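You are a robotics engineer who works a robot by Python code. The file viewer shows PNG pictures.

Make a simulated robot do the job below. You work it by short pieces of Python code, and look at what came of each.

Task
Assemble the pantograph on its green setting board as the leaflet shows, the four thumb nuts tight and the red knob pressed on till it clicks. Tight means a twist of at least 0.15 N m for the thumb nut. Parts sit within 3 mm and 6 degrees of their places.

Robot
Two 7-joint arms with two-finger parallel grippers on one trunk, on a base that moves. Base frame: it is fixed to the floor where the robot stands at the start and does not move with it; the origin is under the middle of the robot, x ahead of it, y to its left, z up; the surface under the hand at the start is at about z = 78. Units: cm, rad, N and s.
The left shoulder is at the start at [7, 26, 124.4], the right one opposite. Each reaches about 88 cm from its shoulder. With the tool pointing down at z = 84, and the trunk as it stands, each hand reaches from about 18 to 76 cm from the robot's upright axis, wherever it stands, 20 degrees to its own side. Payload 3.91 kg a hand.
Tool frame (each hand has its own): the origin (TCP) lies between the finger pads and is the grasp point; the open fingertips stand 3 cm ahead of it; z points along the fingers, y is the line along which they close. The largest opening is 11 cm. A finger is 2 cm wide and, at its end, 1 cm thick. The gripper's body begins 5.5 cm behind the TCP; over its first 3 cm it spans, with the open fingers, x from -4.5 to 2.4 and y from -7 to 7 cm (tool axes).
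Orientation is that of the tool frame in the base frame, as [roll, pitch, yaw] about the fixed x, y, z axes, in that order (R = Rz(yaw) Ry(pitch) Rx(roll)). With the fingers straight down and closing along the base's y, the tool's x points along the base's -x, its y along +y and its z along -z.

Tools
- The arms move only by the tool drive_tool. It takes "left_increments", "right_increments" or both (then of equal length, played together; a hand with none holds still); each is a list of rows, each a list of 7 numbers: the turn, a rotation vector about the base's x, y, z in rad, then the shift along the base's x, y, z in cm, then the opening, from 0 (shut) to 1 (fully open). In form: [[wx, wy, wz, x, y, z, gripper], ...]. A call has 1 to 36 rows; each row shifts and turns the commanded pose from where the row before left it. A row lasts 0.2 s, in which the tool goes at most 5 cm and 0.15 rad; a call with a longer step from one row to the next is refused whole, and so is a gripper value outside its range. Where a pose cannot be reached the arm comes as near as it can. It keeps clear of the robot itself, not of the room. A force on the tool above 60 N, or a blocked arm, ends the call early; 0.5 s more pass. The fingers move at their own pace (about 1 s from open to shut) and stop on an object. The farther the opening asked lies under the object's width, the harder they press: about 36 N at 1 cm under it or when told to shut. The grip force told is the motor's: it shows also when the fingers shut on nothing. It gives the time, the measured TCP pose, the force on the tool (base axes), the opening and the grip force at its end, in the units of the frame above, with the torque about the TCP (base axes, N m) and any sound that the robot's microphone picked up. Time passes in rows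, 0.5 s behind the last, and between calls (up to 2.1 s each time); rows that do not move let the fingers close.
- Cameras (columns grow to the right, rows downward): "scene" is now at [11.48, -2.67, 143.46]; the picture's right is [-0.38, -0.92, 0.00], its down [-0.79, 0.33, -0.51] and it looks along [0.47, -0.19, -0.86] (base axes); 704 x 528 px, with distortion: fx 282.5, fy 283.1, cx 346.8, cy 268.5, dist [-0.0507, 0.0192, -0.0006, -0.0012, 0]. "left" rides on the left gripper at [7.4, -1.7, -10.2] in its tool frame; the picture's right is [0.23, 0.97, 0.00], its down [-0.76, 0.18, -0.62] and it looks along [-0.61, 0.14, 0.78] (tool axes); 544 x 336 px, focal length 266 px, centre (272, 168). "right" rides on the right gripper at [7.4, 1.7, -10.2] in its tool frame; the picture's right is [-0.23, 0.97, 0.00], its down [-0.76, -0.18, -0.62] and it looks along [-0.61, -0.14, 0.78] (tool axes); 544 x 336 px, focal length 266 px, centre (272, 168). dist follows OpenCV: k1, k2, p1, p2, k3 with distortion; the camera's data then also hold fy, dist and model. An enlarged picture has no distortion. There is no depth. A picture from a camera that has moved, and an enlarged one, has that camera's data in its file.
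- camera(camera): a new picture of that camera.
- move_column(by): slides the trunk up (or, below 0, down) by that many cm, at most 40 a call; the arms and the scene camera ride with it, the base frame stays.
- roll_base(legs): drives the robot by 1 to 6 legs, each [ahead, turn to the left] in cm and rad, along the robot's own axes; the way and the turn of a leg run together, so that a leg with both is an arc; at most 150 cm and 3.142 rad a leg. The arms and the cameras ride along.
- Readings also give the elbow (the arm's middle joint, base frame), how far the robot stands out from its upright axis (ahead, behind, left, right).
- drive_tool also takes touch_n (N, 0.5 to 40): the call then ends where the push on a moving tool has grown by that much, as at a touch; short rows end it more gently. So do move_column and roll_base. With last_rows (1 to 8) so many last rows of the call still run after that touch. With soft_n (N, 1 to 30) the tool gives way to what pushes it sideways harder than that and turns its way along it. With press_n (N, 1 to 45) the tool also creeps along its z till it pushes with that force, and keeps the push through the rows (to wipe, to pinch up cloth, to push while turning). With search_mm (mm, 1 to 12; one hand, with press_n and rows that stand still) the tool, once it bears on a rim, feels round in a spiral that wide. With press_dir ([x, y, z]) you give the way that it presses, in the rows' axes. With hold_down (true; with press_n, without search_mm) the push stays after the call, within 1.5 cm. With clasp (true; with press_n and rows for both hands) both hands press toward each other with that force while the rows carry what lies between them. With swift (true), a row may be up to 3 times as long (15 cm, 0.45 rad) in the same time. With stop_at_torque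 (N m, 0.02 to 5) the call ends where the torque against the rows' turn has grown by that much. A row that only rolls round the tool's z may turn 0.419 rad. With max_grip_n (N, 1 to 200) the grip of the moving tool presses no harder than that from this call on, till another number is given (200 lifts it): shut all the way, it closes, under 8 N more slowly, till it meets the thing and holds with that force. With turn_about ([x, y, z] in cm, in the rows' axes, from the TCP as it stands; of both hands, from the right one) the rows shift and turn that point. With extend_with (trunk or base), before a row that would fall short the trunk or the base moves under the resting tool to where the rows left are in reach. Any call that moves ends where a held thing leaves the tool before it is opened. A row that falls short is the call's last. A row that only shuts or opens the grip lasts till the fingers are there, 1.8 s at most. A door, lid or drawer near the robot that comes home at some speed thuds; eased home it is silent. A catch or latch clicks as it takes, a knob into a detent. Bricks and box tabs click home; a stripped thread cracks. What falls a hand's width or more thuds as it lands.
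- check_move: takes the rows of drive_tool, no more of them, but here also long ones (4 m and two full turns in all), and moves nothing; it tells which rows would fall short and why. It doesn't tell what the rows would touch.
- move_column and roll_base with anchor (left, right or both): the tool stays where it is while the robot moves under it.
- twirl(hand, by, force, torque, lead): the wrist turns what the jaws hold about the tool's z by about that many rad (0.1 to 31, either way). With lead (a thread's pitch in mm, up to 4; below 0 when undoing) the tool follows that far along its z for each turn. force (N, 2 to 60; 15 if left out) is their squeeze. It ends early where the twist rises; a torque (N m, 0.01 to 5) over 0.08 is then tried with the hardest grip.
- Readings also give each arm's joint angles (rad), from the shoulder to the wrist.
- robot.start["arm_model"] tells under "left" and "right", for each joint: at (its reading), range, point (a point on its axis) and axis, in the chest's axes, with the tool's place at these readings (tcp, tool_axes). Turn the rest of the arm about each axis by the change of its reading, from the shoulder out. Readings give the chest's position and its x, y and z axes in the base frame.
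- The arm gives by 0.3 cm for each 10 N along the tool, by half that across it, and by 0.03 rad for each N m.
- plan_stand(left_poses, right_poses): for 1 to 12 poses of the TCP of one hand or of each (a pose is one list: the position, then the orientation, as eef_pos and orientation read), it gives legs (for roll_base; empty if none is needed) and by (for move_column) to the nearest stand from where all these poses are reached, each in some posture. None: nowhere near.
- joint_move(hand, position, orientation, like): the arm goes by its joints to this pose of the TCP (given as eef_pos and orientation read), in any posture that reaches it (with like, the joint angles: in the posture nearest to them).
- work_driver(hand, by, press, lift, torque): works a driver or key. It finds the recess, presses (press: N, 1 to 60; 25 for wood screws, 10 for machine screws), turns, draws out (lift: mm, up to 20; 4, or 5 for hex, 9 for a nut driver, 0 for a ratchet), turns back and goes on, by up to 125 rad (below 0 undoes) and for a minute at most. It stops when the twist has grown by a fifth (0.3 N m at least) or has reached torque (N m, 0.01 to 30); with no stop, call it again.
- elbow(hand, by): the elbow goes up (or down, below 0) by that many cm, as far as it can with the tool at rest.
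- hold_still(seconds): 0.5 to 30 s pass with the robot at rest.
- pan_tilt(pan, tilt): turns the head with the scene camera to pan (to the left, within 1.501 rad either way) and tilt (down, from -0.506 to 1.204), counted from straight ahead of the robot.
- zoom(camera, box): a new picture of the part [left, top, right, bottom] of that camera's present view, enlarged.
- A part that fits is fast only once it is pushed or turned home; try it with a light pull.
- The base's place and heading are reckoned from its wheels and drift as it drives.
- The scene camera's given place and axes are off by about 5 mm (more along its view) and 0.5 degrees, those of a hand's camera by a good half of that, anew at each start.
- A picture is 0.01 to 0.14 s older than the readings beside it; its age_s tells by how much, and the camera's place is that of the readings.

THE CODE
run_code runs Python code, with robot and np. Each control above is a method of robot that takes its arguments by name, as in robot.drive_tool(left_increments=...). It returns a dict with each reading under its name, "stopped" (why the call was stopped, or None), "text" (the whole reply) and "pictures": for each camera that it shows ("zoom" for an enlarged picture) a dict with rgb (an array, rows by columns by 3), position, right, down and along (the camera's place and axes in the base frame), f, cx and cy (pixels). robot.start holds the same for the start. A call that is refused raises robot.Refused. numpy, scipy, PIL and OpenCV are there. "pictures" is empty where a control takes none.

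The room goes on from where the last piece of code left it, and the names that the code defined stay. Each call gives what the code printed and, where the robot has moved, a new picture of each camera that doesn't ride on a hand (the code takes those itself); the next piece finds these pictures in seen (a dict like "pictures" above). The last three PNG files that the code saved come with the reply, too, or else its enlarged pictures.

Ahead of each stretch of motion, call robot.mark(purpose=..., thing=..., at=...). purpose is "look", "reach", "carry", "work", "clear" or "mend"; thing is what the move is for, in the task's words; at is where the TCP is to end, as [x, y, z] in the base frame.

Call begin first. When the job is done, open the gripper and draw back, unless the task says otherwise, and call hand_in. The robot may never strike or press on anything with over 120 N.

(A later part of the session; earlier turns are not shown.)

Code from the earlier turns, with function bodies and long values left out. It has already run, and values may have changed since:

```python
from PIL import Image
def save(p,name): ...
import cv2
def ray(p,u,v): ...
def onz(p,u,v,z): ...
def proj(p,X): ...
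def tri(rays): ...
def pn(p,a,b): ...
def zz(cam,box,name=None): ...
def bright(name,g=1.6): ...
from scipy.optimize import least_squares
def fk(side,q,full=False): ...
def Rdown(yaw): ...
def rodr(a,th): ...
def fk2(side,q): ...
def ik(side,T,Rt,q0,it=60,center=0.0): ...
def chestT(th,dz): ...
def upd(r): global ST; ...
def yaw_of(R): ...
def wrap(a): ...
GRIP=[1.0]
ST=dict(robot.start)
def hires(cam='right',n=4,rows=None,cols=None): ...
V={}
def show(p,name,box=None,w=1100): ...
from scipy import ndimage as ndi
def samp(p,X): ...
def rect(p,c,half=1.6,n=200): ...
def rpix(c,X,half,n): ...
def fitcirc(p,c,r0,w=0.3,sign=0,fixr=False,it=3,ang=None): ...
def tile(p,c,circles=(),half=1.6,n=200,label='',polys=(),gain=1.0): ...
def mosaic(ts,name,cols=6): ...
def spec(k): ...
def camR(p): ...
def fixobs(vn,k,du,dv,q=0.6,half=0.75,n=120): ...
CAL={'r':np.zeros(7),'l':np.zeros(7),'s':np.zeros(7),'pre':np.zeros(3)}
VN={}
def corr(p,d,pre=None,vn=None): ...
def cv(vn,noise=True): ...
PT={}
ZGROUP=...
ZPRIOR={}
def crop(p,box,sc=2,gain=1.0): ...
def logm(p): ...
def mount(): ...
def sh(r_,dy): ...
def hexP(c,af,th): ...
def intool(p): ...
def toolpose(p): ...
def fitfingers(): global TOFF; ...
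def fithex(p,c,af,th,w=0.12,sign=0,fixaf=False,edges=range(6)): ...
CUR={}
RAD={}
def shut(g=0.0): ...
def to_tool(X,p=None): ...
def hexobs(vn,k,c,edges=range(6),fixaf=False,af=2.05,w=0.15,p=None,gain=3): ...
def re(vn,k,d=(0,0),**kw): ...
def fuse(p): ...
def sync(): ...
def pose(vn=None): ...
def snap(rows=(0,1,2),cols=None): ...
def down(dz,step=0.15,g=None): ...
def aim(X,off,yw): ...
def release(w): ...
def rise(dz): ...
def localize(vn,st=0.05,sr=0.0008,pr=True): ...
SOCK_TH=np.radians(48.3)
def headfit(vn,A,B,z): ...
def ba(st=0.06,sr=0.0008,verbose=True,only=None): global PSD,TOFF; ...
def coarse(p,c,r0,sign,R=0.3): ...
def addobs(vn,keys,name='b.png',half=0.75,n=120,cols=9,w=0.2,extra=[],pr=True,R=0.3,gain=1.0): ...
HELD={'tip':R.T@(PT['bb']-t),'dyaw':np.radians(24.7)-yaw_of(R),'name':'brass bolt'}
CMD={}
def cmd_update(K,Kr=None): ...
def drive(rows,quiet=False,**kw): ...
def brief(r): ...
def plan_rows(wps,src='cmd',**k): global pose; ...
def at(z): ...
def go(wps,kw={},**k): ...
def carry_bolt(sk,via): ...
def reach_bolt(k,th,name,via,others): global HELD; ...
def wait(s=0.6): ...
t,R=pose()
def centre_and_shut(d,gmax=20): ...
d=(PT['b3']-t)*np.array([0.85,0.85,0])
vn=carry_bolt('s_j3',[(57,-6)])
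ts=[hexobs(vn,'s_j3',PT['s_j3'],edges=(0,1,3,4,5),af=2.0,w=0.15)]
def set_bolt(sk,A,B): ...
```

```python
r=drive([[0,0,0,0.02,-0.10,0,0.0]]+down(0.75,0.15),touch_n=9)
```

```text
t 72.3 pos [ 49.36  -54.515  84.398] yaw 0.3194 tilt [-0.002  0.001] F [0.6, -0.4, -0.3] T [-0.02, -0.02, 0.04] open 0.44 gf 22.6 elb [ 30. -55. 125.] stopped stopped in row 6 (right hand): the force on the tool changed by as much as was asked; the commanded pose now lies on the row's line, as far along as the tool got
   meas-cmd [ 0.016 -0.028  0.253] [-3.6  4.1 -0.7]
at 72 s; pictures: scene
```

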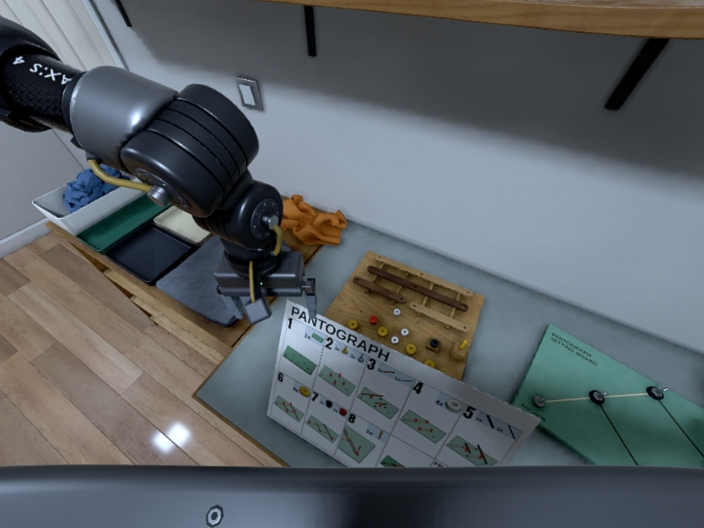

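```python
def topview(p,x0,x1,y0,y1,z,sc=28,gain=1.0):
    xs=x1-(np.arange(int((x1-x0)*sc))+0.5)/sc;ys=y1-(np.arange(int((y1-y0)*sc))+0.5)/sc
    X=np.zeros((len(xs),len(ys),3));X[...,0]=xs[:,None];X[...,1]=ys[None,:];X[...,2]=z
    im=np.ascontiguousarray((samp(p,X)*gain).clip(0,255).astype(np.uint8))
    for x in range(int(np.ceil(x0/2))*2,int(x1)+1,2):
        v=int((x1-x)*sc);cv2.line(im,(0,v),(8,v),(255,255,255));cv2.putText(im,str(x),(10,v+4),cv2.FONT_HERSHEY_SIMPLEX,0.35,(255,255,255))
    for y in range(int(np.ceil(y0/2))*2,int(y1)+1,2):
        u=int((y1-y)*sc);cv2.line(im,(u,0),(u,8),(255,255,255));cv2.putText(im,str(y),(u-6,19),cv2.FONT_HERSHEY_SIMPLEX,0.35,(255,255,255))
    return im
Image.fromarray(topview(cv('l0'),38,71,-7,31,79.8)).save('a.png')
for k in ZGROUP['bar']:print(k,PT[k])
```

```text
sl_R [56.173 -3.583 80.299]
sl_L [56.068 10.416 80.297]
sd_R [56.405 14.385 80.298]
sd_L [56.293 28.385 80.299]
ld_M [62.274 12.513 80.299]
ld_L [62.169 26.512 80.299]
ld_R [62.39  -1.487 80.299]
ll_R [67.764 -1.491 80.299]
ll_M [67.649 12.509 80.299]
ll_L [67.553 26.509 80.299]
at 72 s; pictures: a.png
```

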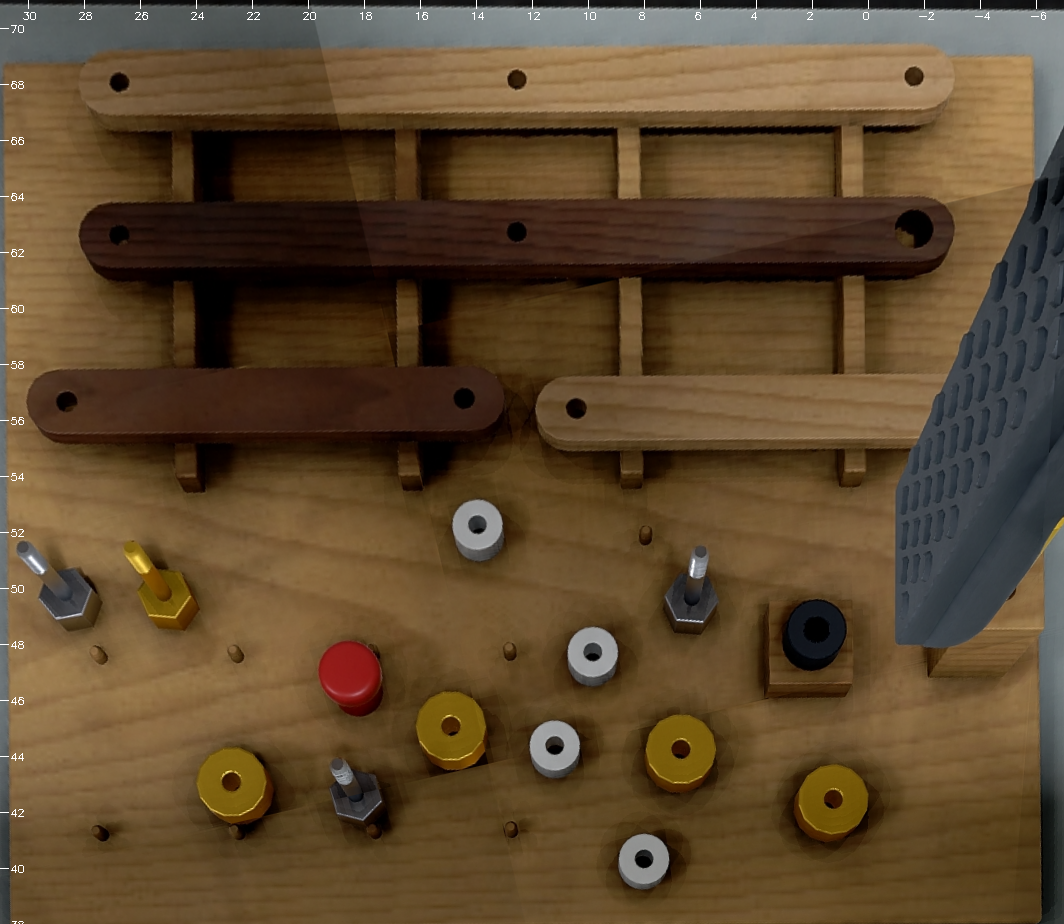

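```python
def hover(wps,tail=1.0,**k):
    w=list(wps);e=list(w[-1]);e[2]+=tail;w[-1]=tuple(e)
    rows=plan_rows(w,vend=0.3,**k);g=rows[-1][6]
    rows+=down(tail,0.25,g)+shut(g)
    assert len(rows)<=36,len(rows)
    t=robot.check_move(right_increments=rows)['text'];assert t.startswith('every'),t
    return drive(rows)
def clear(thing,w):
    p,R=pose();robot.mark(purpose='clear',thing=thing,at=[p[0],p[1],90]);release(w)
def bar_frame(a,b):
    d=PT[b]-PT[a];d[2]=0;d/=np.linalg.norm(d);return d,np.arctan2(d[1],d[0])
clear('steel bolt',2.0)
d,yw=bar_frame('ll_L','ll_R');G_=PT['ll_M']-2.25*d;print(G_,yw)
robot.mark(purpose='reach',thing='long light bar',at=[G_[0],G_[1],82.55])
r=hover([at(90.5),(60,-15,90.5,-0.6),(G_[0],G_[1],88.5,yw),(G_[0],G_[1],84.2,yw)],blend=[(3.5,6),12,(7,2.5)],g=3.9/11,grange=(0.3,0.7))
vn=snap();show(V[vn],'a.png',(0,0,2176,1008))
addobs(vn,['ll_M','ld_M','sd_R','sl_L','w1'],gain=1.5)
```

```text
[67.632 14.759 80.299] -1.5632497227785667
t 79.0 pos [67.728 14.935 84.14 ] yaw -1.5620 tilt [-0.004 -0.005] F [-0.8, -0.1, 0.9] T [-0.01, 0.04, 0.02] open 3.91 gf 0.1 elb [ 51.  -1. 118.] stopped None
   meas-cmd [ 0.096  0.176 -0.06 ] [-3.9 -4.7  1.3]
ll_M [0.049 0.053] 0.347 1.0  | ld_M [0.059 0.05 ] 0.349 1.0  | sd_R [0.085 0.029] 0.374 0.92  |
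at 79 s; pictures: scene, a.png, b.png
```

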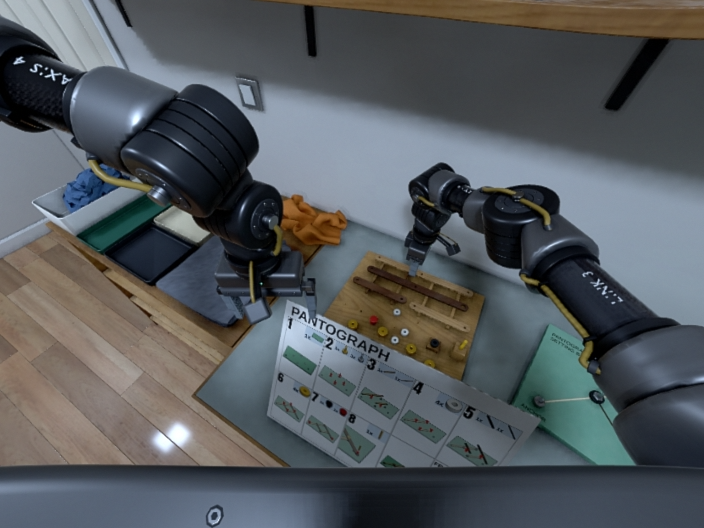

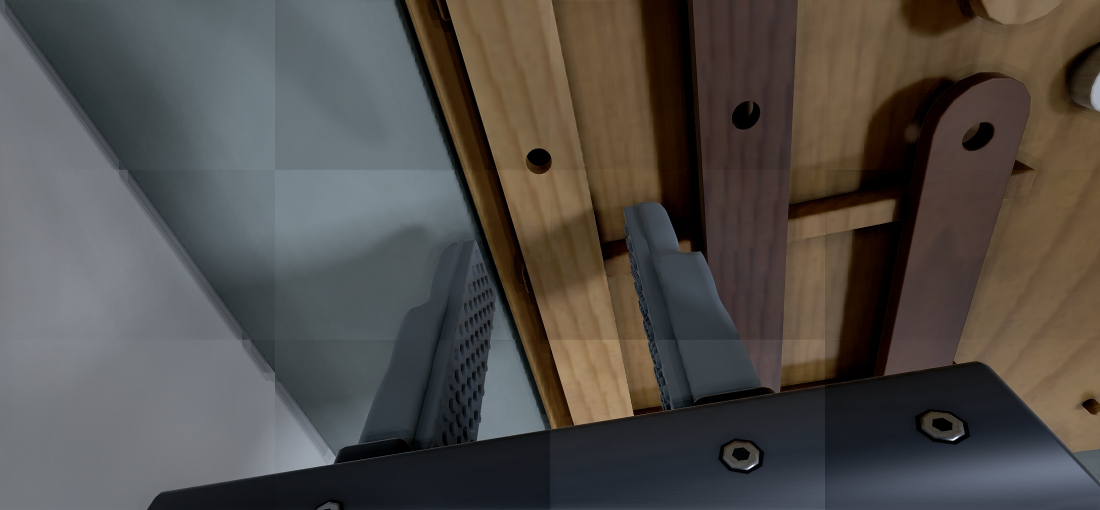

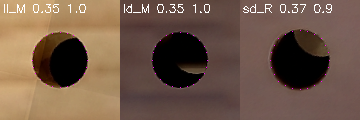

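```python
for k in ZGROUP['bar']:RAD[k]=(0.35 if k[0]=='l' else 0.37,1)
RAD['ld_R']=(0.67,0)
ba(only=[vn])
def baredges(p,c,th,s0,s1,hw=1.1,w=0.25,n=40):
    """fit both long edges of a bar in the plane z=c[2]; returns centre offset, heading, width"""
    d=np.array([np.cos(th),np.sin(th),0]);nn=np.array([-d[1],d[0],0]);ss=np.linspace(s0,s1,n);E=[]
    for sg in (1,-1):
        rr=sg*hw+np.linspace(-w,w,81);X=np.array(c)+ss[:,None,None]*d+rr[None,:,None]*nn
        Gd=np.linalg.norm(ndi.gaussian_filter1d(samp(p,X),2.0,axis=1,order=1),axis=2);j=Gd.argmax(1)
        E+=[(s_,rr[jj],sg) for s_,jj in zip(ss,j)]
    E=np.array(E);f=lambda x:E[:,1]-(x[0]+x[1]*E[:,0]+E[:,2]*x[2])
    s_=least_squares(f,[np.median(E[E[:,2]>0,1])/2+np.median(E[E[:,2]<0,1])/2,0,hw],loss='cauchy',f_scale=0.008);q=(np.abs(f(s_.x))<0.015)
    return s_.x[0],th+s_.x[1],2*s_.x[2],(q[:n].mean(),q[n:].mean())
d,yw=bar_frame('ll_L','ll_R')
print(yw,baredges(cv(vn),PT['ll_M'],yw,-9,3.5))
d2,yw2=bar_frame('ld_L','ld_R');print(yw2,baredges(cv(vn),PT['ld_M'],yw2,-9,2.5))
G_=PT['ll_M']-2.25*d;print(G_,pose()[0])
rows=plan_rows([(G_[0],G_[1],83.6,yw),(G_[0],G_[1],PT['ll_M'][2]-0.8+3,yw)],src='vis',vmax=0.5,wmax=0.05,ramp=3,blend=0.3)
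r=drive(rows,touch_n=6)
if not r['stopped']: r=drive(shut(),max_grip_n=30)
vn=snap();show(V[vn],'a.png',(600,0,1700,900),w=800)
```

```text
cost 24.9 n 104 cal r [-0.1348, -0.0315, 0.0896, -0.0026, 0.0026, 0.0026, -0.0004] TOFF [ 0.026 -0.003  0.001  0.964  0.083]
r15 rms 0.11 noise [-0.026 -0.03   0.023] [-0.   0.1 -0. ] []
-1.5633975335289998 (np.float64(-0.004660763649082128), np.float64(-1.5619674062677813), np.float64(2.3138300915015706), (np.float64(1.0), np.float64(0.975)))
-1.5629595479537817 (np.float64(-7.632443780172963e-05), np.float64(-1.5620254750955263), np.float64(2.2926558873914047), (np.float64(0.55), np.float64(0.975)))
[67.65  14.777 80.3  ] [67.704 14.9   84.163]
t 80.3 pos [67.6   14.752 82.554] yaw -1.5616 tilt [-0.004 -0.004] F [-0.9, 0.6, 0.5] T [-0.04, -0.01, -0.03] open 3.91 gf 0.0 elb [ 51.  -1. 117.] stopped None
   meas-cmd [-0.002  0.072  0.031] [-3.  -3.5  2.9]
t 81.7 pos [67.693 14.645 82.422] yaw -1.5620 tilt [-0.004 -0.004] F [0.9, -0.7, 0.1] T [0.02, 0.04, 0.03] open 2.19 gf 28.8 elb [ 51.  -1. 117.] stopped None
   meas-cmd [ 0.091 -0.053 -0.109] [-2.9 -2.7  2.1]
at 82 s; pictures: scene, a.png
```

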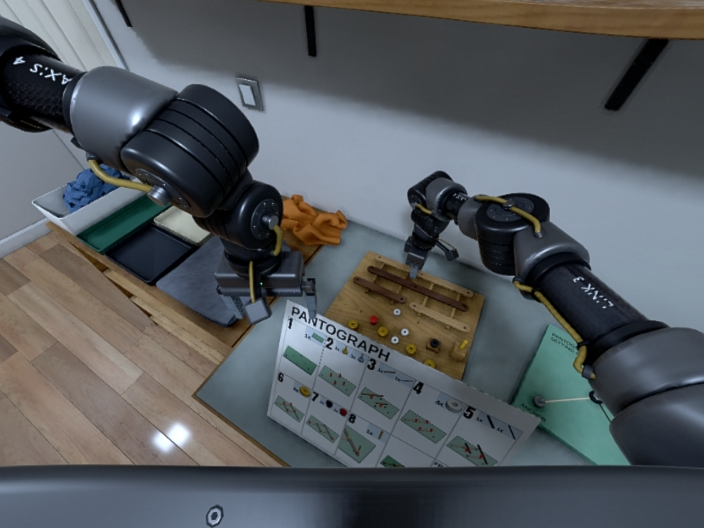

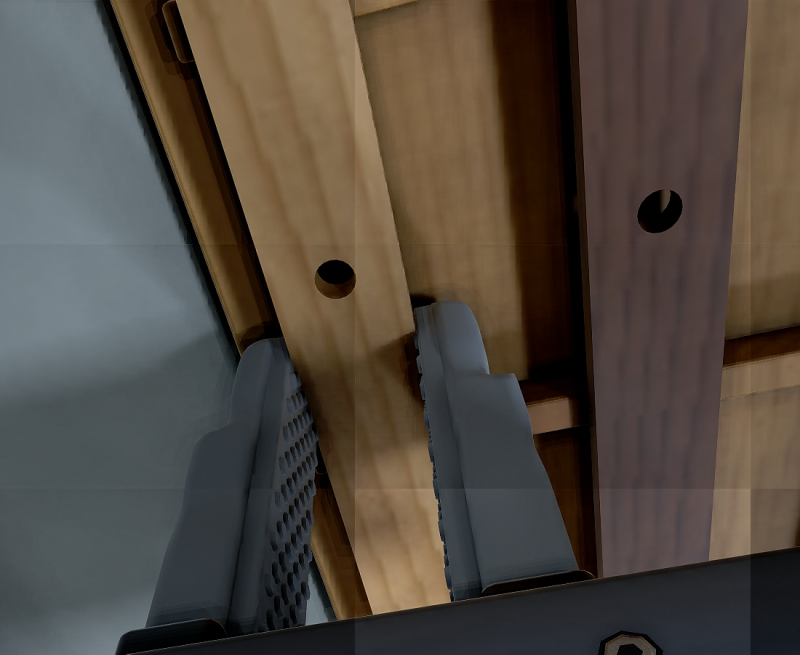

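```python
addobs(vn,['ld_M','sd_R'],name=None);localize(vn)
t,R=pose();zt=(R.T@(PT['ll_M']-t))[2]
def bar_in_hand(vn,x0,zt,r0,s0,s1,pr=True):
    c=intool(V[vn]);h,r_,q=fitcirc(c,coarse(c,[x0,0,zt],r0,1),r0,w=0.2,sign=1)
    off,th,wd,qq=baredges(c,h,0,s0,s1,hw=1.15)
    if pr:print('hole',h,'r %.3f q %.2f'%(r_,q),'edge off %.3f th %.4f width %.3f'%(off,th,wd),qq)
    return h,th
h,th=bar_in_hand(vn,2.25,zt,0.35,-7.5,3.3)
HELD={'hole':h,'th':th,'name':'long light bar'}
def line_fit(keys):
    P=np.array([PT[k][:2] for k in keys]);d=P[-1]-P[0];return np.arctan2(d[1],d[0])
print(line_fit(['anchor','s_j1']),line_fit(['s_j1','s_top']),line_fit(['s_brass','s_j3']),PT['t_j1'],PT['s_j1'])
def bar_target(X,head,R=None):
    yw=head+HELD['th']   # tool y is mirrored: heading in the world = yaw - th
    Rn=Rdown(yw) if R is None else rodr(np.array([0,0,1.]),wrap(yw-yaw_of(R)))@R
    return np.array(X[:2])-(Rn@HELD['hole'])[:2],yw
xy,yw=bar_target(0.5*(PT['t_j1']+PT['s_j1']),line_fit(['anchor','s_top']));print(xy,yw)
robot.mark(purpose='carry',thing='long light bar',at=[*xy,83.4])
r=hover([at(90.5),(62,-12,90.5,-1.35),(*xy,90.3,yw),(*xy,PT['t_j1'][2]+0.5+h[2]+0.5,yw)],blend=[(3,6),12,(6,1.5)],vmax=4.0)
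vn=snap();show(V[vn],'a.png',(0,0,2176,1008))
zz('scene',[500,320,704,470],'b.png')
```

```text
ld_M [ 0.106 -0.068] 0.349 0.99  | sd_R [ 0.122 -0.073] 0.374 0.94  | 
loc r16 [-0.086  0.045  0.045] [ 0.   0.1 -0.1] res {'ld_M': 0.6, 'sd_R': 0.1}
hole [ 2.182 -0.001  2.175] r 0.349 q 1.00 edge off 0.005 th 0.0013 width 2.319 (np.float64(0.525), np.float64(0.825))
-0.9979874411723454 -0.9991133959567069 -0.9992632885280555 [ 53.503 -34.819  83.667] [ 53.504 -34.839  80.544]
[ 52.318 -32.997] -0.9972468845141733
t 86.8 pos [ 52.308 -33.003  86.787] yaw -1.0040 tilt [ 0.004 -0.   ] F [-0.4, -0.1, 0.1] T [0.01, 0.01, -0.03] open 2.19 gf 28.4 elb [ 40. -51. 123.] stopped None
   meas-cmd [-0.01  -0.006 -0.055] [ 3.6 -0.1 -6.8]
at 87 s; pictures: scene, a.png, b.png
```

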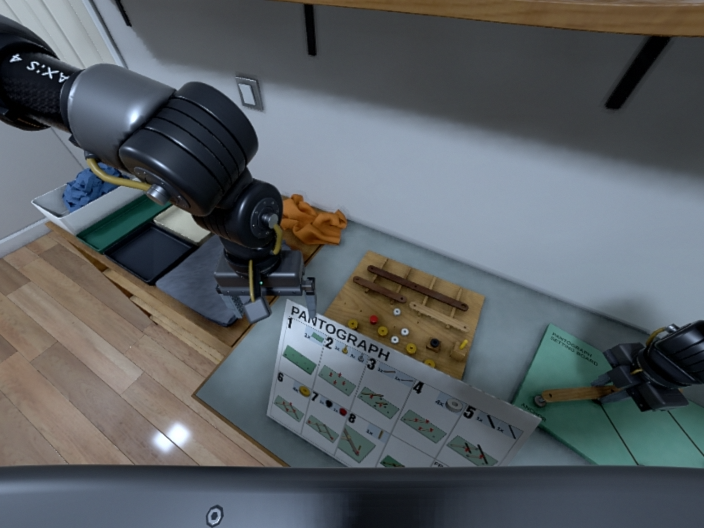

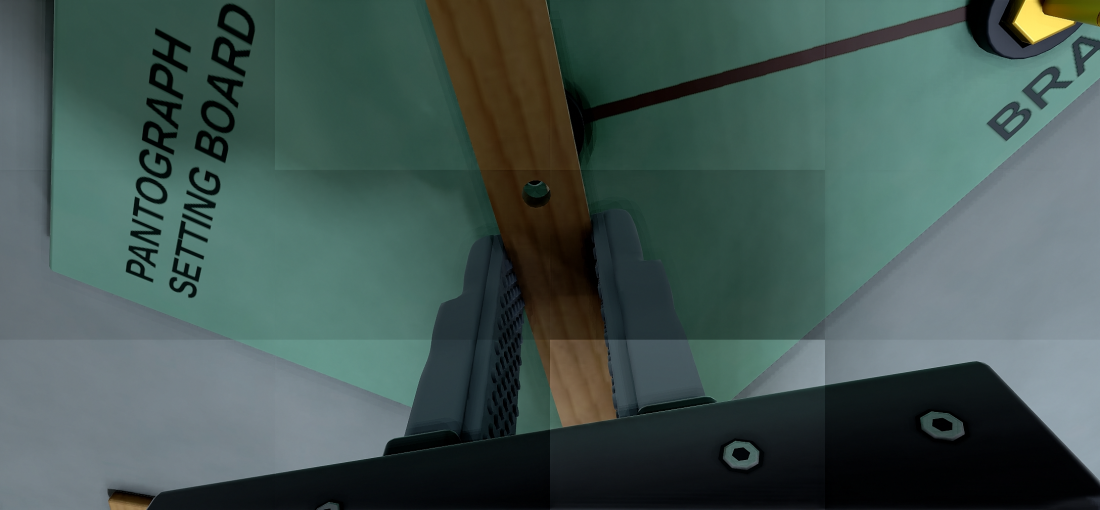

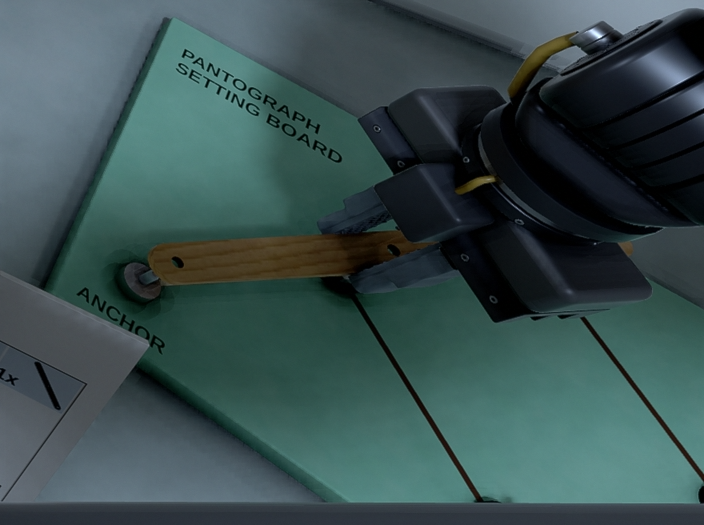

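```python
def linefit(p,A,B,z,s0,s1,hw=0.15,w=0.35,n=30):
    """centre line of a painted stripe from A toward B in plane z: (offset at s0, offset at s1, heading error, width)"""
    A=np.r_[A[:2],z];d=np.r_[B[:2]-A[:2],0];d/=np.linalg.norm(d);nn=np.array([-d[1],d[0],0]);ss=np.linspace(s0,s1,n);rr=np.linspace(-hw-w,hw+w,161)
    I=samp(p,A+ss[:,None,None]*d+rr[None,:,None]*nn);I=np.log(I[...,1]+8)-0.5*np.log(I[...,0]+8)*0
    I=samp(p,A+ss[:,None,None]*d+rr[None,:,None]*nn);I=(I[...,1]-I[...,0])
    Gd=ndi.gaussian_filter1d(I,2.5,axis=1,order=1);a,b=rr[Gd.argmin(1)],rr[Gd.argmax(1)];m=(a+b)/2
    s_=least_squares(lambda x:m-x[0]-x[1]*ss,[np.median(m),0],loss='cauchy',f_scale=0.01)
    return np.array([s_.x[0]+s_.x[1]*s0,s_.x[0]+s_.x[1]*s1,s_.x[1],np.median(b-a),(np.abs(s_.fun)<0.02).mean()])
for z in (79.8,79.85,79.9):
    print(z,'r5 light',linefit(cv('r5'),PT['anchor'],PT['s_top'],z,2,12),linefit(cv('r5'),PT['anchor'],PT['s_top'],z,16,26),'r5 dark',linefit(cv('r5'),PT['s_top'],PT['s_j3'],z,2.5,11))
    print('   r0 light',linefit(cv('r0'),PT['anchor'],PT['s_top'],z,2,12),'dark',linefit(cv('r0'),PT['s_j1'],PT['s_brass'],z,2.5,12))
    print('   now dark',linefit(cv(vn),PT['s_j1'],PT['s_brass'],z,2,12))
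h,th=bar_in_hand(vn,2.2,HELD['hole'][2],0.35,-7.5,3.3)
def zoomat(X,box=(90,56)):
    u,v=proj(cv(CUR['vn']),X)[0]/4;l=int(np.clip(u-box[0]/2,0,544-box[0]));t_=int(np.clip(v-box[1]/2,0,336-box[1]))
    p=zz('right',[l,t_,l+box[0],t_+box[1]]);b=V[CUR['vn']]
    q={k:b[k] for k in b if k not in('rgb',)};q.update(rgb=p['rgb'],f=p['f'],cx=p['cx'],cy=p['cy'])
    return corr(q,CAL['r'],None,VN.get(CUR['vn']))
pz=zoomat(PT['t_j1']);t,R=pose();Hw=t+R@h;print('hole world',Hw,'tip',PT['t_j1'],'heading',yaw_of(R)-th)
mosaic([tile(pz,PT['t_j1'],[(PT['t_j1'],0.2),(PT['t_j1'],0.3)],half=0.8,n=480,gain=2)],'a.png',1)
```

```text
79.8 r5 light [-0.013 -0.024 -0.001  0.413  1.   ] [-0.034 -0.05  -0.002  0.413  1.   ] r5 dark [0.038 0.039 0.    0.388 1.   ]
   r0 light [ 0.002 -0.004 -0.001  0.419  1.   ] dark [0.029 0.048 0.002 0.375 1.   ]
   now dark [0.026 0.034 0.001 0.388 0.967]
79.85 r5 light [-0.    -0.    -0.     0.413  1.   ] [-0.015 -0.031 -0.002  0.413  1.   ] r5 dark [0.009 0.012 0.    0.388 1.   ]
   r0 light [-0.007 -0.013 -0.001  0.413  1.   ] dark [-0.     0.019  0.002  0.375  1.   ]
   now dark [0.041 0.048 0.001 0.388 0.967]
79.9 r5 light [ 0.029  0.01  -0.002  0.413  1.   ] [ 0.003 -0.013 -0.002  0.413  1.   ] r5 dark [-0.018 -0.018  0.     0.381  1.   ]
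   r0 light [-0.017 -0.019 -0.     0.413  1.   ] dark [-0.029 -0.008  0.002  0.375  1.   ]
   now dark [0.055 0.064 0.001 0.387 0.967]
hole [ 2.18  -0.001  2.175] r 0.348 q 0.88 edge off 0.012 th 0.0008 width 2.324 (np.float64(0.575), np.float64(0.725))
hole world [ 53.48  -34.834  84.605] tip [ 53.503 -34.819  83.667] heading -1.004778101281583
at 87 s; pictures: a.png
```

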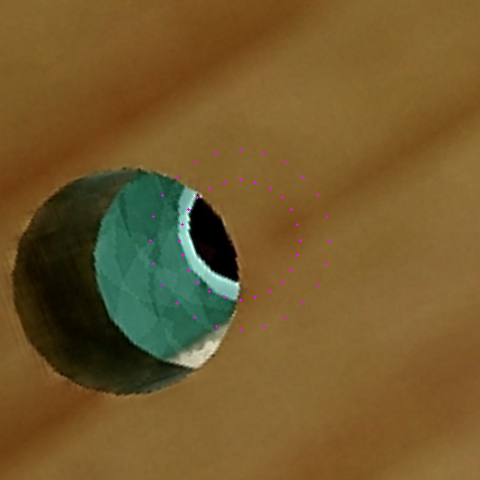

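```python
ZB_=79.85
def nudge(dx,dy,dz,dyaw=0,n=2,**kw):
    g=GRIP[0];return drive([[0,0,dyaw/n,dx/n,dy/n,dz/n,g] for _ in range(n)],**kw)
r=nudge(0.052,-0.026,-0.27,0.0068)
def check_hole(X,r0=0.35,name='a.png',half=0.6):
    vn=CUR['vn'];t,R=pose();Hw=t+R@HELD['hole'];pz=zoomat(X)
    print('hole world',Hw,'target',X,'heading %.4f'%(yaw_of(R)-HELD['th']))
    im=tile(pz,X,[(X,0.2)],half=half,n=480,gain=2)
    mosaic([im],name,1);return pz,Hw
vn=snap(rows=(0,1));HELD['th']=0.001
pz,Hw=check_hole(PT['t_j1']);print(linefit(cv(vn),PT['s_j1'],PT['s_brass'],ZB_,2,12))
```

```text
t 87.7 pos [ 52.339 -33.017  86.601] yaw -0.9950 tilt [0.002 0.002] F [0.5, 0.0, 0.3] T [-0.01, 0.01, 0.01] open 2.19 gf 28.6 elb [ 41. -50. 123.] stopped None
   meas-cmd [-0.029  0.007  0.043] [ 1.8  1.7 -3.5]
hole world [ 53.524 -34.842  84.419] target [ 53.503 -34.819  83.667] heading -0.9960
[0.074 0.079 0.    0.388 1.   ]
at 88 s; pictures: scene, a.png
```

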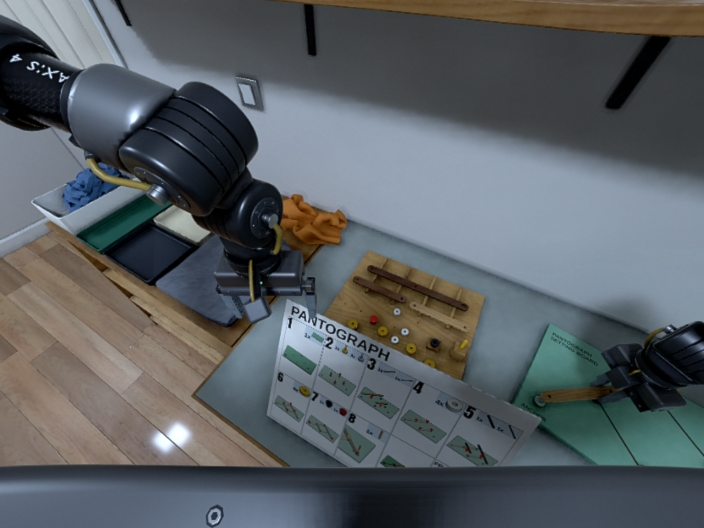

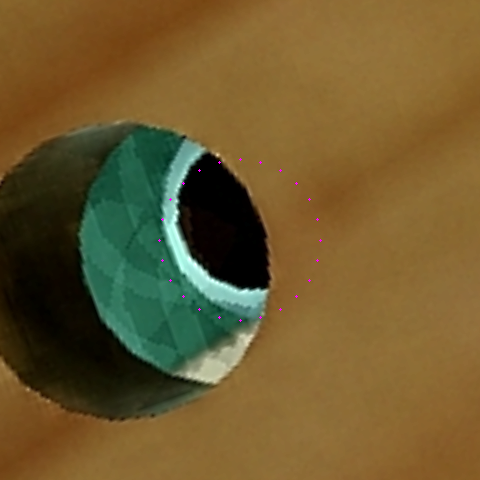

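```python
g=GRIP[0]
r=drive([[0,0,-0.001,0.04,-0.025,-0.05,g]]+down(1.2,0.15),touch_n=4)
vn=snap(rows=(0,1,2));h,th=bar_in_hand(vn,2.2,HELD['hole'][2],0.35,-7.5,3.3)
show(V[vn],'a.png',(700,100,1500,700),w=600)
zz('scene',[520,360,670,440],'b.png')
```

```text
t 89.9 pos [ 52.288 -33.105  85.398] yaw -0.9942 tilt [0.003 0.002] F [-0.5, -0.4, -1.0] T [0.0, -0.01, -0.03] open 2.19 gf 28.3 elb [ 41. -50. 123.] stopped None
   meas-cmd [-0.112 -0.057  0.079] [ 2.3  2.1 -1.2]
hole [ 1.86  -0.332  2.175] r 0.348 q 0.57 edge off 0.085 th 0.0135 width 2.382 (np.float64(0.225), np.float64(0.375))
at 90 s; pictures: scene, a.png, b.png
```

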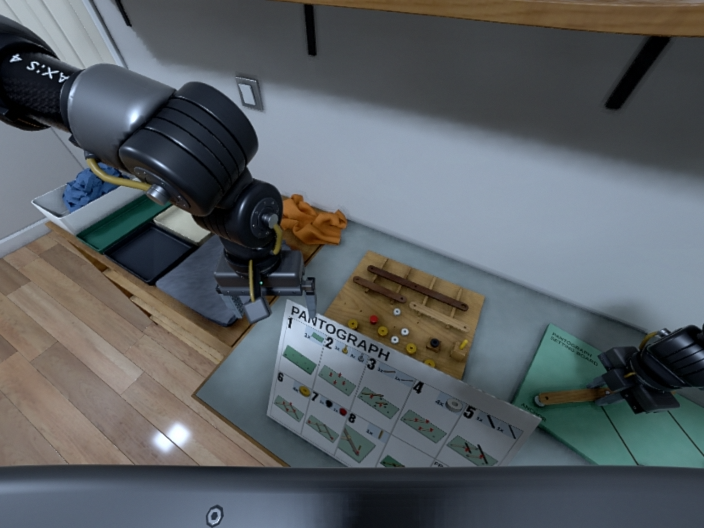

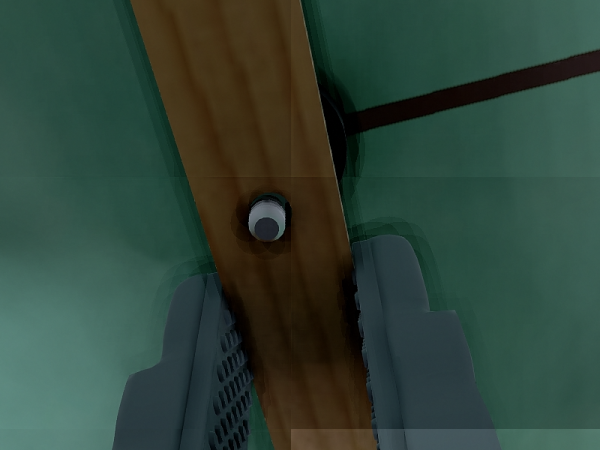

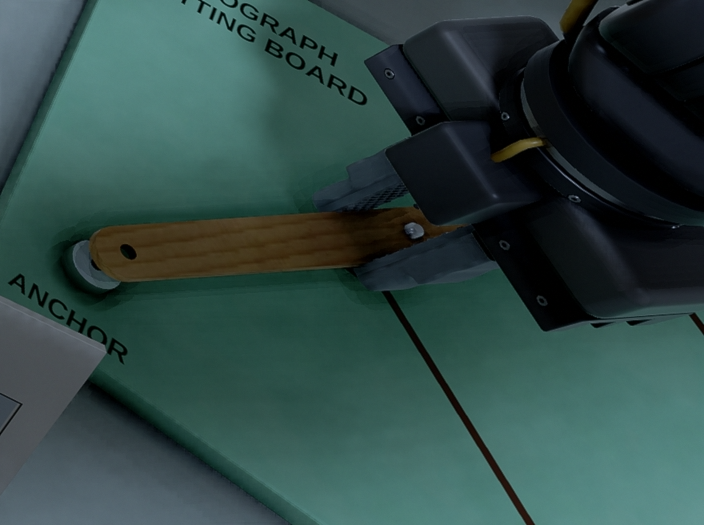

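```python
r=drive(down(0.45,0.23)+down(0.6,0.15)+down(0.6,0.3)+down(0.5,0.125),touch_n=5)
vn=snap(rows=(0,1,2));show(V[vn],'a.png',(700,100,1500,700),w=600)
zz('scene',[520,360,670,440],'b.png')
```

```text
t 92.9 pos [ 52.437 -33.036  83.48 ] yaw -0.9954 tilt [-0.001 -0.003] F [0.1, -0.3, 0.4] T [-0.07, -0.07, -0.03] open 2.19 gf 28.9 elb [ 41. -50. 123.] stopped stopped in row 12 (right hand): the force on the tool changed by as much as was asked; the commanded pose now lies on the row's line, as far along as the tool got
   meas-cmd [0.065 0.026 0.292] [-2.2 -3.5 -2.2]
at 93 s; pictures: scene, a.png, b.png
```

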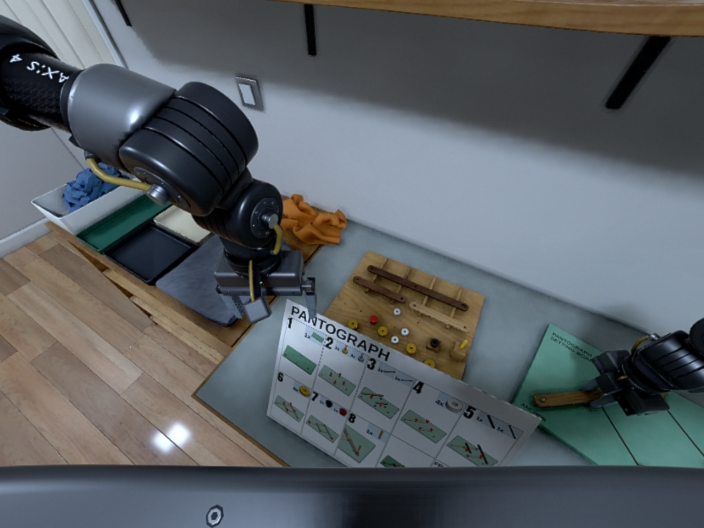

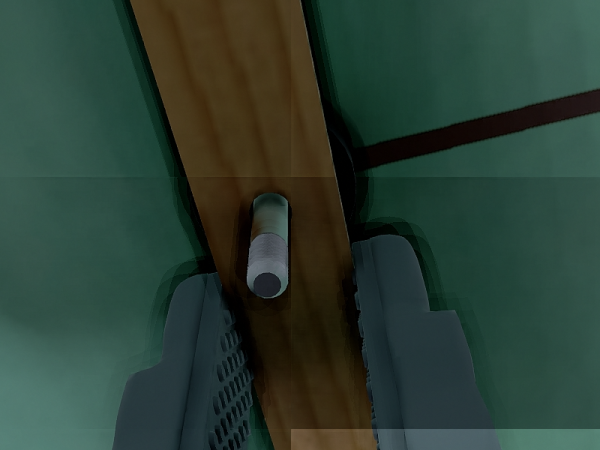

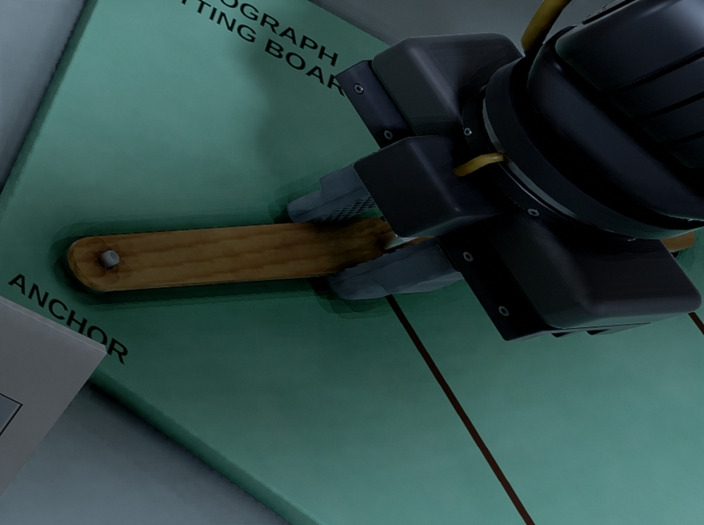

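```python
clear('long light bar',3.6)
d,yw=bar_frame('sl_L','sl_R');G_=PT['sl_R']-2.3*d;print(G_,yw)
robot.mark(purpose='reach',thing='short light bar',at=[G_[0],G_[1],82.5])
r=hover([at(89),(G_[0],G_[1],89,yw),(G_[0],G_[1],84.2,yw)],blend=[(3.0,6),(7,3)],g=3.9/11,grange=(0.3,0.7))
vn=snap();show(V[vn],'a.png',(0,0,2176,1008))
addobs(vn,['sl_R','ld_R','bush','n1','pen'],gain=1.5,half=1)
```

```text
[56.174 -1.279 80.3  ] -1.5632010831260468
t 97.8 pos [56.07  -1.323 84.222] yaw -1.5598 tilt [ 0.001 -0.002] F [0.0, -0.6, 0.6] T [0.04, 0.03, 0.05] open 3.94 gf 0.1 elb [ 56. -23. 120.] stopped None
   meas-cmd [-0.104 -0.045  0.022] [ 1.2 -1.7  3.4]
sl_R [0.032 0.038] 0.358 0.97  | ld_R [0.045 0.04 ] 0.678 1.0  | bush [-0.019  0.113] 0.461 0.62  | n1 [-0.026  0.08 ] 0.337 0.97  | pen [-0.001  0.057] 0.367 0.76  |
at 98 s; pictures: scene, a.png, b.png
```

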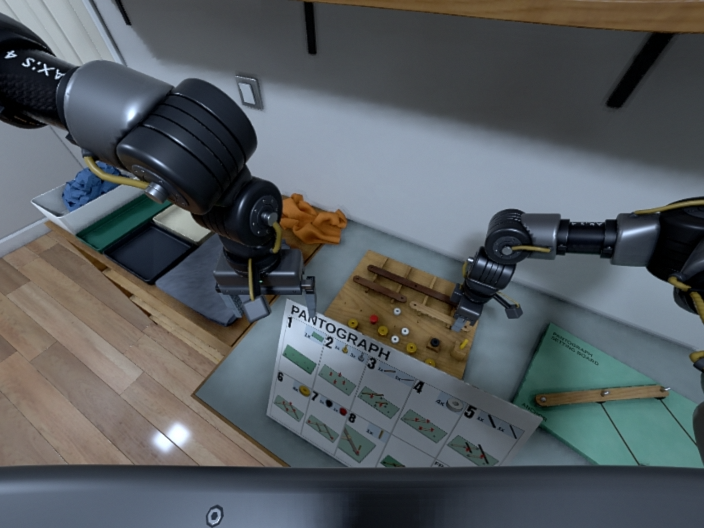

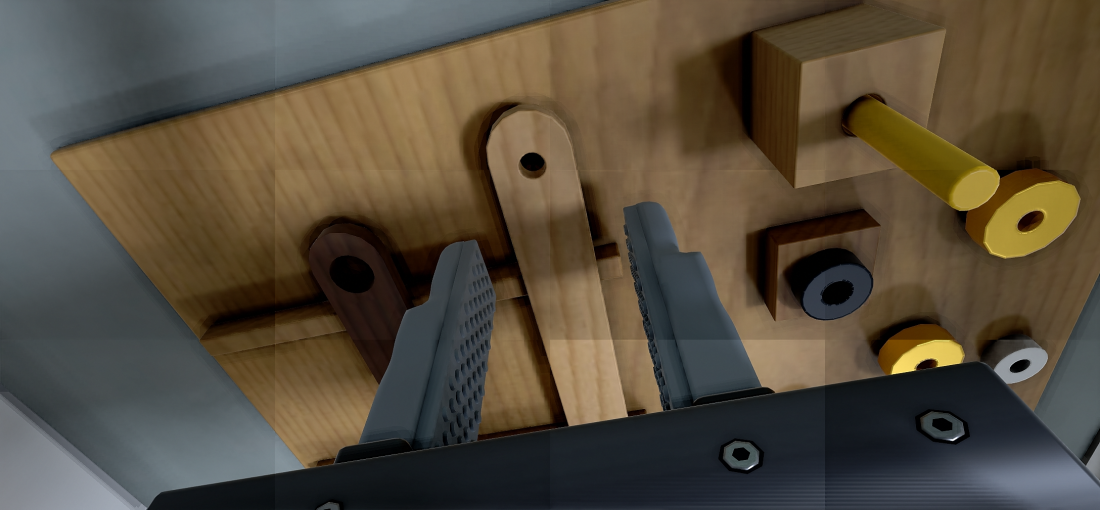

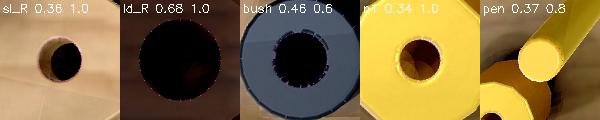

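```python
addobs(vn,['w4'],name=None);localize(vn);cmd_update(0.3,0)
def grip_bar(G_,yw,ztop):
    rows=plan_rows([(G_[0],G_[1],83.6,yw),(G_[0],G_[1],ztop-0.8+3,yw)],src='vis',vmax=0.5,wmax=0.05,ramp=3,blend=0.3)
    r=drive(rows,touch_n=6);assert not r['stopped']
    r=drive(shut(),max_grip_n=30);return snap()
vn=grip_bar(G_,yw,PT['sl_R'][2])
addobs(vn,['ld_R','n1','bush'],name=None);localize(vn)
t,R=pose();zt=(R.T@(PT['sl_R']-t))[2]
h,th=bar_in_hand(vn,2.3,zt,0.36,-7.5,0.3)
HELD={'hole':h,'th':th,'name':'short light bar'}
show(V[vn],'b.png',(600,0,1700,900),w=600)
print(PT['s_j3'],PT['s_brass'],PT['t_brass'])
```

```text
w4 [-0.027  0.105] 0.335 0.92  | 
loc r21 [-0.028 -0.027 -0.044] [-0.2 -0.5  0.4] res {'sl_R': 0.4, 'ld_R': 0.4, 'bush': 2.4, 'n1': 0.7, 'pen': 0.7, 'w4': 0.4}
t 99.1 pos [56.149 -1.188 82.392] yaw -1.5690 tilt [-0. -0.] F [-0.7, 0.4, 0.0] T [0.0, 0.02, 0.0] open 3.94 gf 0.0 elb [ 56. -22. 119.] stopped None
   meas-cmd [-0.099  0.049 -0.128] [-0.4  0.1 -2.6]
t 100.1 pos [56.186 -1.132 82.474] yaw -1.5688 tilt [0.001 0.001] F [-0.3, 0.7, 0.5] T [0.01, -0.02, 0.0] open 2.21 gf 28.3 elb [ 56. -22. 119.] stopped None
   meas-cmd [-0.037  0.092 -0.014] [ 0.4  0.8 -2. ]
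ld_R [0.065 0.037] 0.676 1.0  | n1 [0.042 0.05 ] 0.338 0.74  | bush [0.032 0.087] 0.458 0.65  | 
loc r22 [-0.053 -0.032 -0.018] [-0.  -0.   0.3] res {'ld_R': 0.2, 'n1': 0.6, 'bush': 2.0}
hole [2.338 0.007 2.154] r 0.357 q 0.90 edge off -0.006 th -0.0024 width 2.280 (np.float64(0.2), np.float64(0.725))
[ 49.457 -54.422  80.544] [ 41.885 -42.648  80.544] [ 41.902 -42.646  83.662]
at 100 s; pictures: scene, b.png
```

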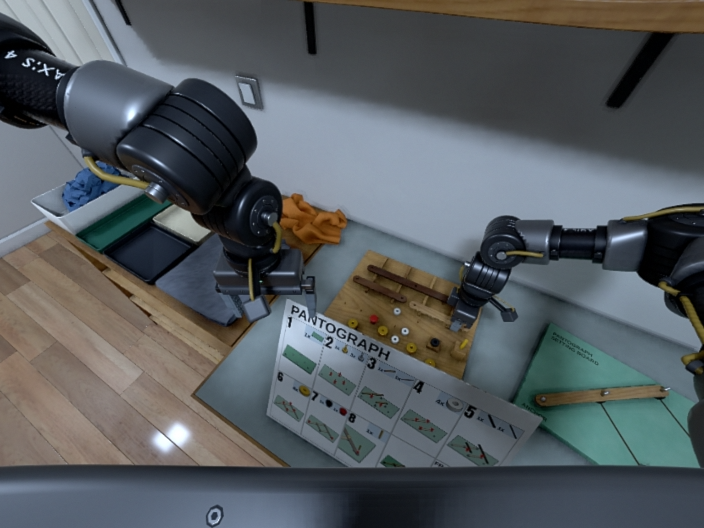

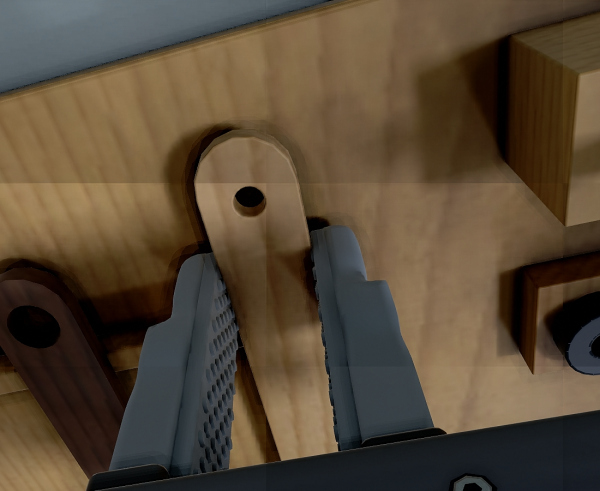

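```python
HELD['th']=0.0005
PT['t_j3']=np.r_[PT['s_j3'][:2],PT['t_j1'][2]];PT['t_top']=np.r_[PT['s_top'][:2],PT['t_j1'][2]]
for k in ('t_j3','t_top'):RAD[k]=(0.2,0);ZPRIOR[k]=(83.67,1)
HL=line_fit(['s_brass','s_j3']);xy,yw=bar_target(PT['t_j3'],HL);print(xy,yw,HL)
robot.mark(purpose='carry',thing='short light bar',at=[*xy,83.4])
r=hover([at(90.3),(55,-26,90.3,-1.35),(*xy,90.2,yw),(*xy,PT['t_j3'][2]+0.35+h[2]+0.5,yw)],blend=[(3.5,6),12,(6,1.5)],vmax=4.0)
vn=snap();show(V[vn],'b.png',(0,0,2176,1008))
h,th=bar_in_hand(vn,2.33,HELD['hole'][2],0.36,-7.5,2.3-2.0);HELD.update(hole=h,th=th)
pz,Hw=check_hole(PT['t_j3'])
print(linefit(cv(vn),PT['s_j3'],PT['s_top'],ZB_,2,12),linefit(cv(vn),PT['s_j3'],PT['s_top'],ZB_,-8,-2))
addobs(vn,['post','t_top'],name='c.png',half=1)
```

```text
[ 48.198 -52.453] -0.9987632885280555 -0.9992632885280555
t 105.4 pos [ 48.248 -52.465  86.714] yaw -0.9968 tilt [ 0. -0.] F [0.1, -0.2, 0.1] T [0.02, 0.01, 0.01] open 2.21 gf 27.8 elb [ 28. -56. 124.] stopped None
   meas-cmd [ 0.051 -0.012  0.042] [ 0.1 -0.4  2. ]
hole [2.333 0.017 2.154] r 0.361 q 0.65 edge off -0.014 th -0.0036 width 2.281 (np.float64(0.35), np.float64(0.7))
hole world [ 49.502 -54.433  84.56 ] target [ 49.457 -54.422  83.667] heading -0.9932
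[-0.006 -0.006  0.     0.387  1.   ] [-0.004 -0.004  0.     0.391  1.   ]
post [-0.03  0.09] 0.633 0.72  | t_top [0.046 0.049] 0.198 0.97  |
at 105 s; pictures: scene, b.png, a.png, c.png
```

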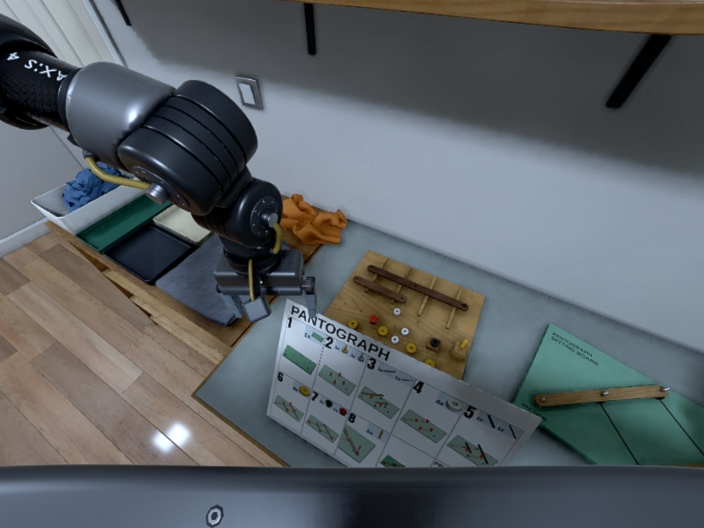

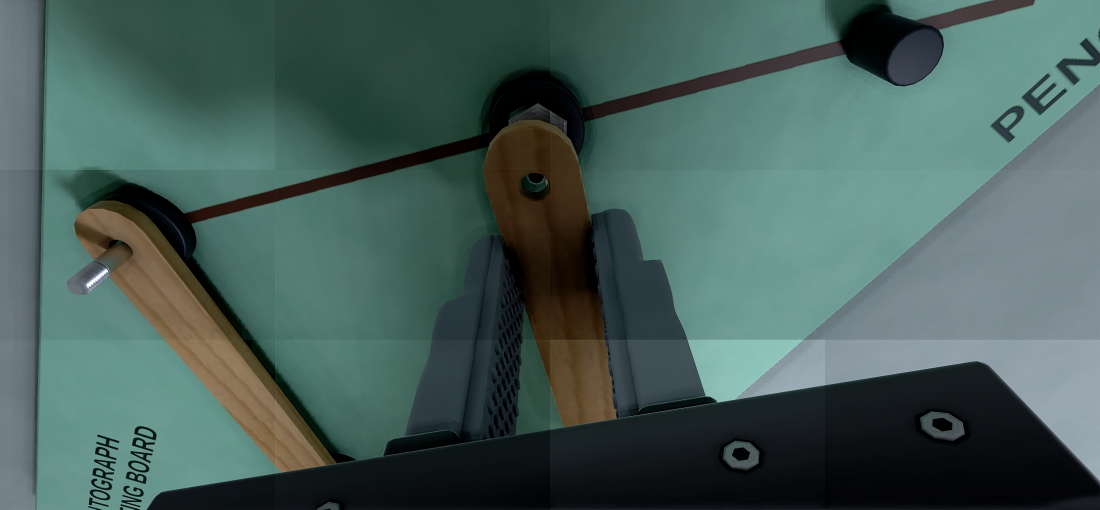

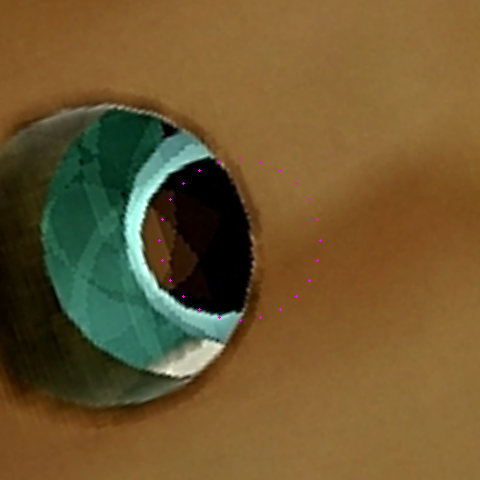

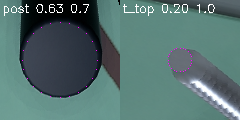

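```python
def edgepts(p,z,sg,ss,hw=1.15,w=0.12):
    rr=sg*hw+np.linspace(-w,w,81);X=np.zeros((len(ss),81,3));X[...,0]=np.array(ss)[:,None];X[...,1]=rr[None];X[...,2]=z
    X=np.stack([X+np.array([dx,0,0]) for dx in (-0.1,-0.05,0,0.05,0.1)]);I=samp(p,X).mean(0)
    Gd=np.linalg.norm(ndi.gaussian_filter1d(I,2.0,axis=1,order=1),axis=2);return rr[Gd.argmax(1)]
ss=np.array([2.3,2,1.7,1.4,1,0,-1,-2,-2.5,-3,-3.5,-4,-4.5,-5,-5.5,-6,-6.5])
print(ss)
for v_,z_ in ((vn,HELD['hole'][2]),('r17',2.175)):
    c=intool(V[v_]);print(v_);print(edgepts(c,z_,1,ss));print(edgepts(c,z_,-1,ss))
Image.fromarray(np.hstack([topview(intool(V[vn]),-7.5,4.5,-2,2,HELD['hole'][2],sc=60,gain=1.6),topview(intool(V['r17']),-7.5,4.5,-2,2,2.175,sc=60,gain=1.6)])).save('a.png')
```

```text
[ 2.3  2.   1.7  1.4  1.   0.  -1.  -2.  -2.5 -3.  -3.5 -4.  -4.5 -5.  -5.5 -6.  -6.5]
r23
[1.147 1.147 1.15  1.147 1.162 1.12  1.063 1.06  1.204 1.138 1.189 1.18  1.174 1.165 1.159 1.153 1.216]
[-1.141 -1.129 -1.126 -1.123 -1.231 -1.258 -1.12  -1.12  -1.12  -1.117 -1.114 -1.114 -1.111 -1.111 -1.108 -1.108 -1.054]
r17
[1.174 1.174 1.174 1.171 1.15  1.12  1.06  1.06  1.147 1.138 1.189 1.18  1.174 1.165 1.159 1.15  1.162]
[-1.144 -1.144 -1.144 -1.144 -1.246 -1.168 -1.261 -1.147 -1.153 -1.15  -1.153 -1.102 -1.153 -1.153 -1.156 -1.156 -1.246]
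at 105 s; pictures: a.png
```

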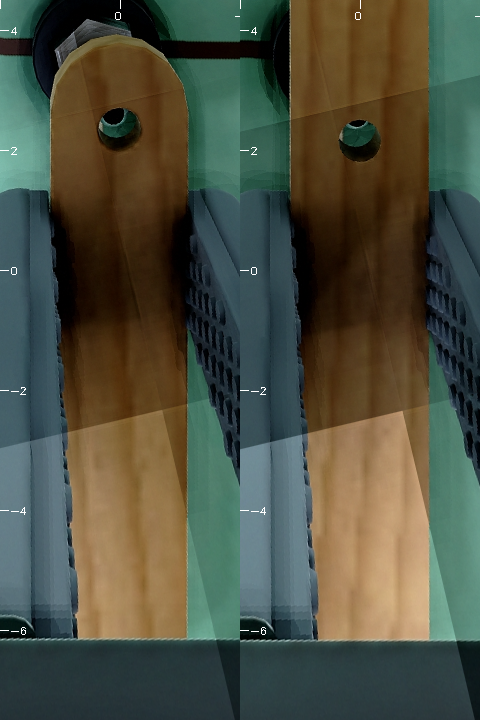

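```python
g=GRIP[0]
r=drive([[0,0,-0.0045,-0.026,0.06,-0.03,g]]+down(1.3,0.15),touch_n=4)
vn=snap(rows=(0,1,2));c=intool(V[vn]);print(edgepts(c,HELD['hole'][2],-1,[2,1.7,-3,-4,-5,-6]))
show(V[vn],'a.png',(700,100,1500,850),w=500)
```

```text
t 107.7 pos [ 48.206 -52.476  85.394] yaw -0.9967 tilt [ 0.001 -0.   ] F [-0.6, 0.2, 0.9] T [0.0, -0.05, -0.01] open 2.21 gf 27.8 elb [ 28. -56. 124.] stopped None
   meas-cmd [ 0.022 -0.08   0.043] [ 0.5 -0.2  6.3]
[-1.144 -1.141 -1.117 -1.117 -1.129 -1.129]
at 108 s; pictures: scene, a.png
```

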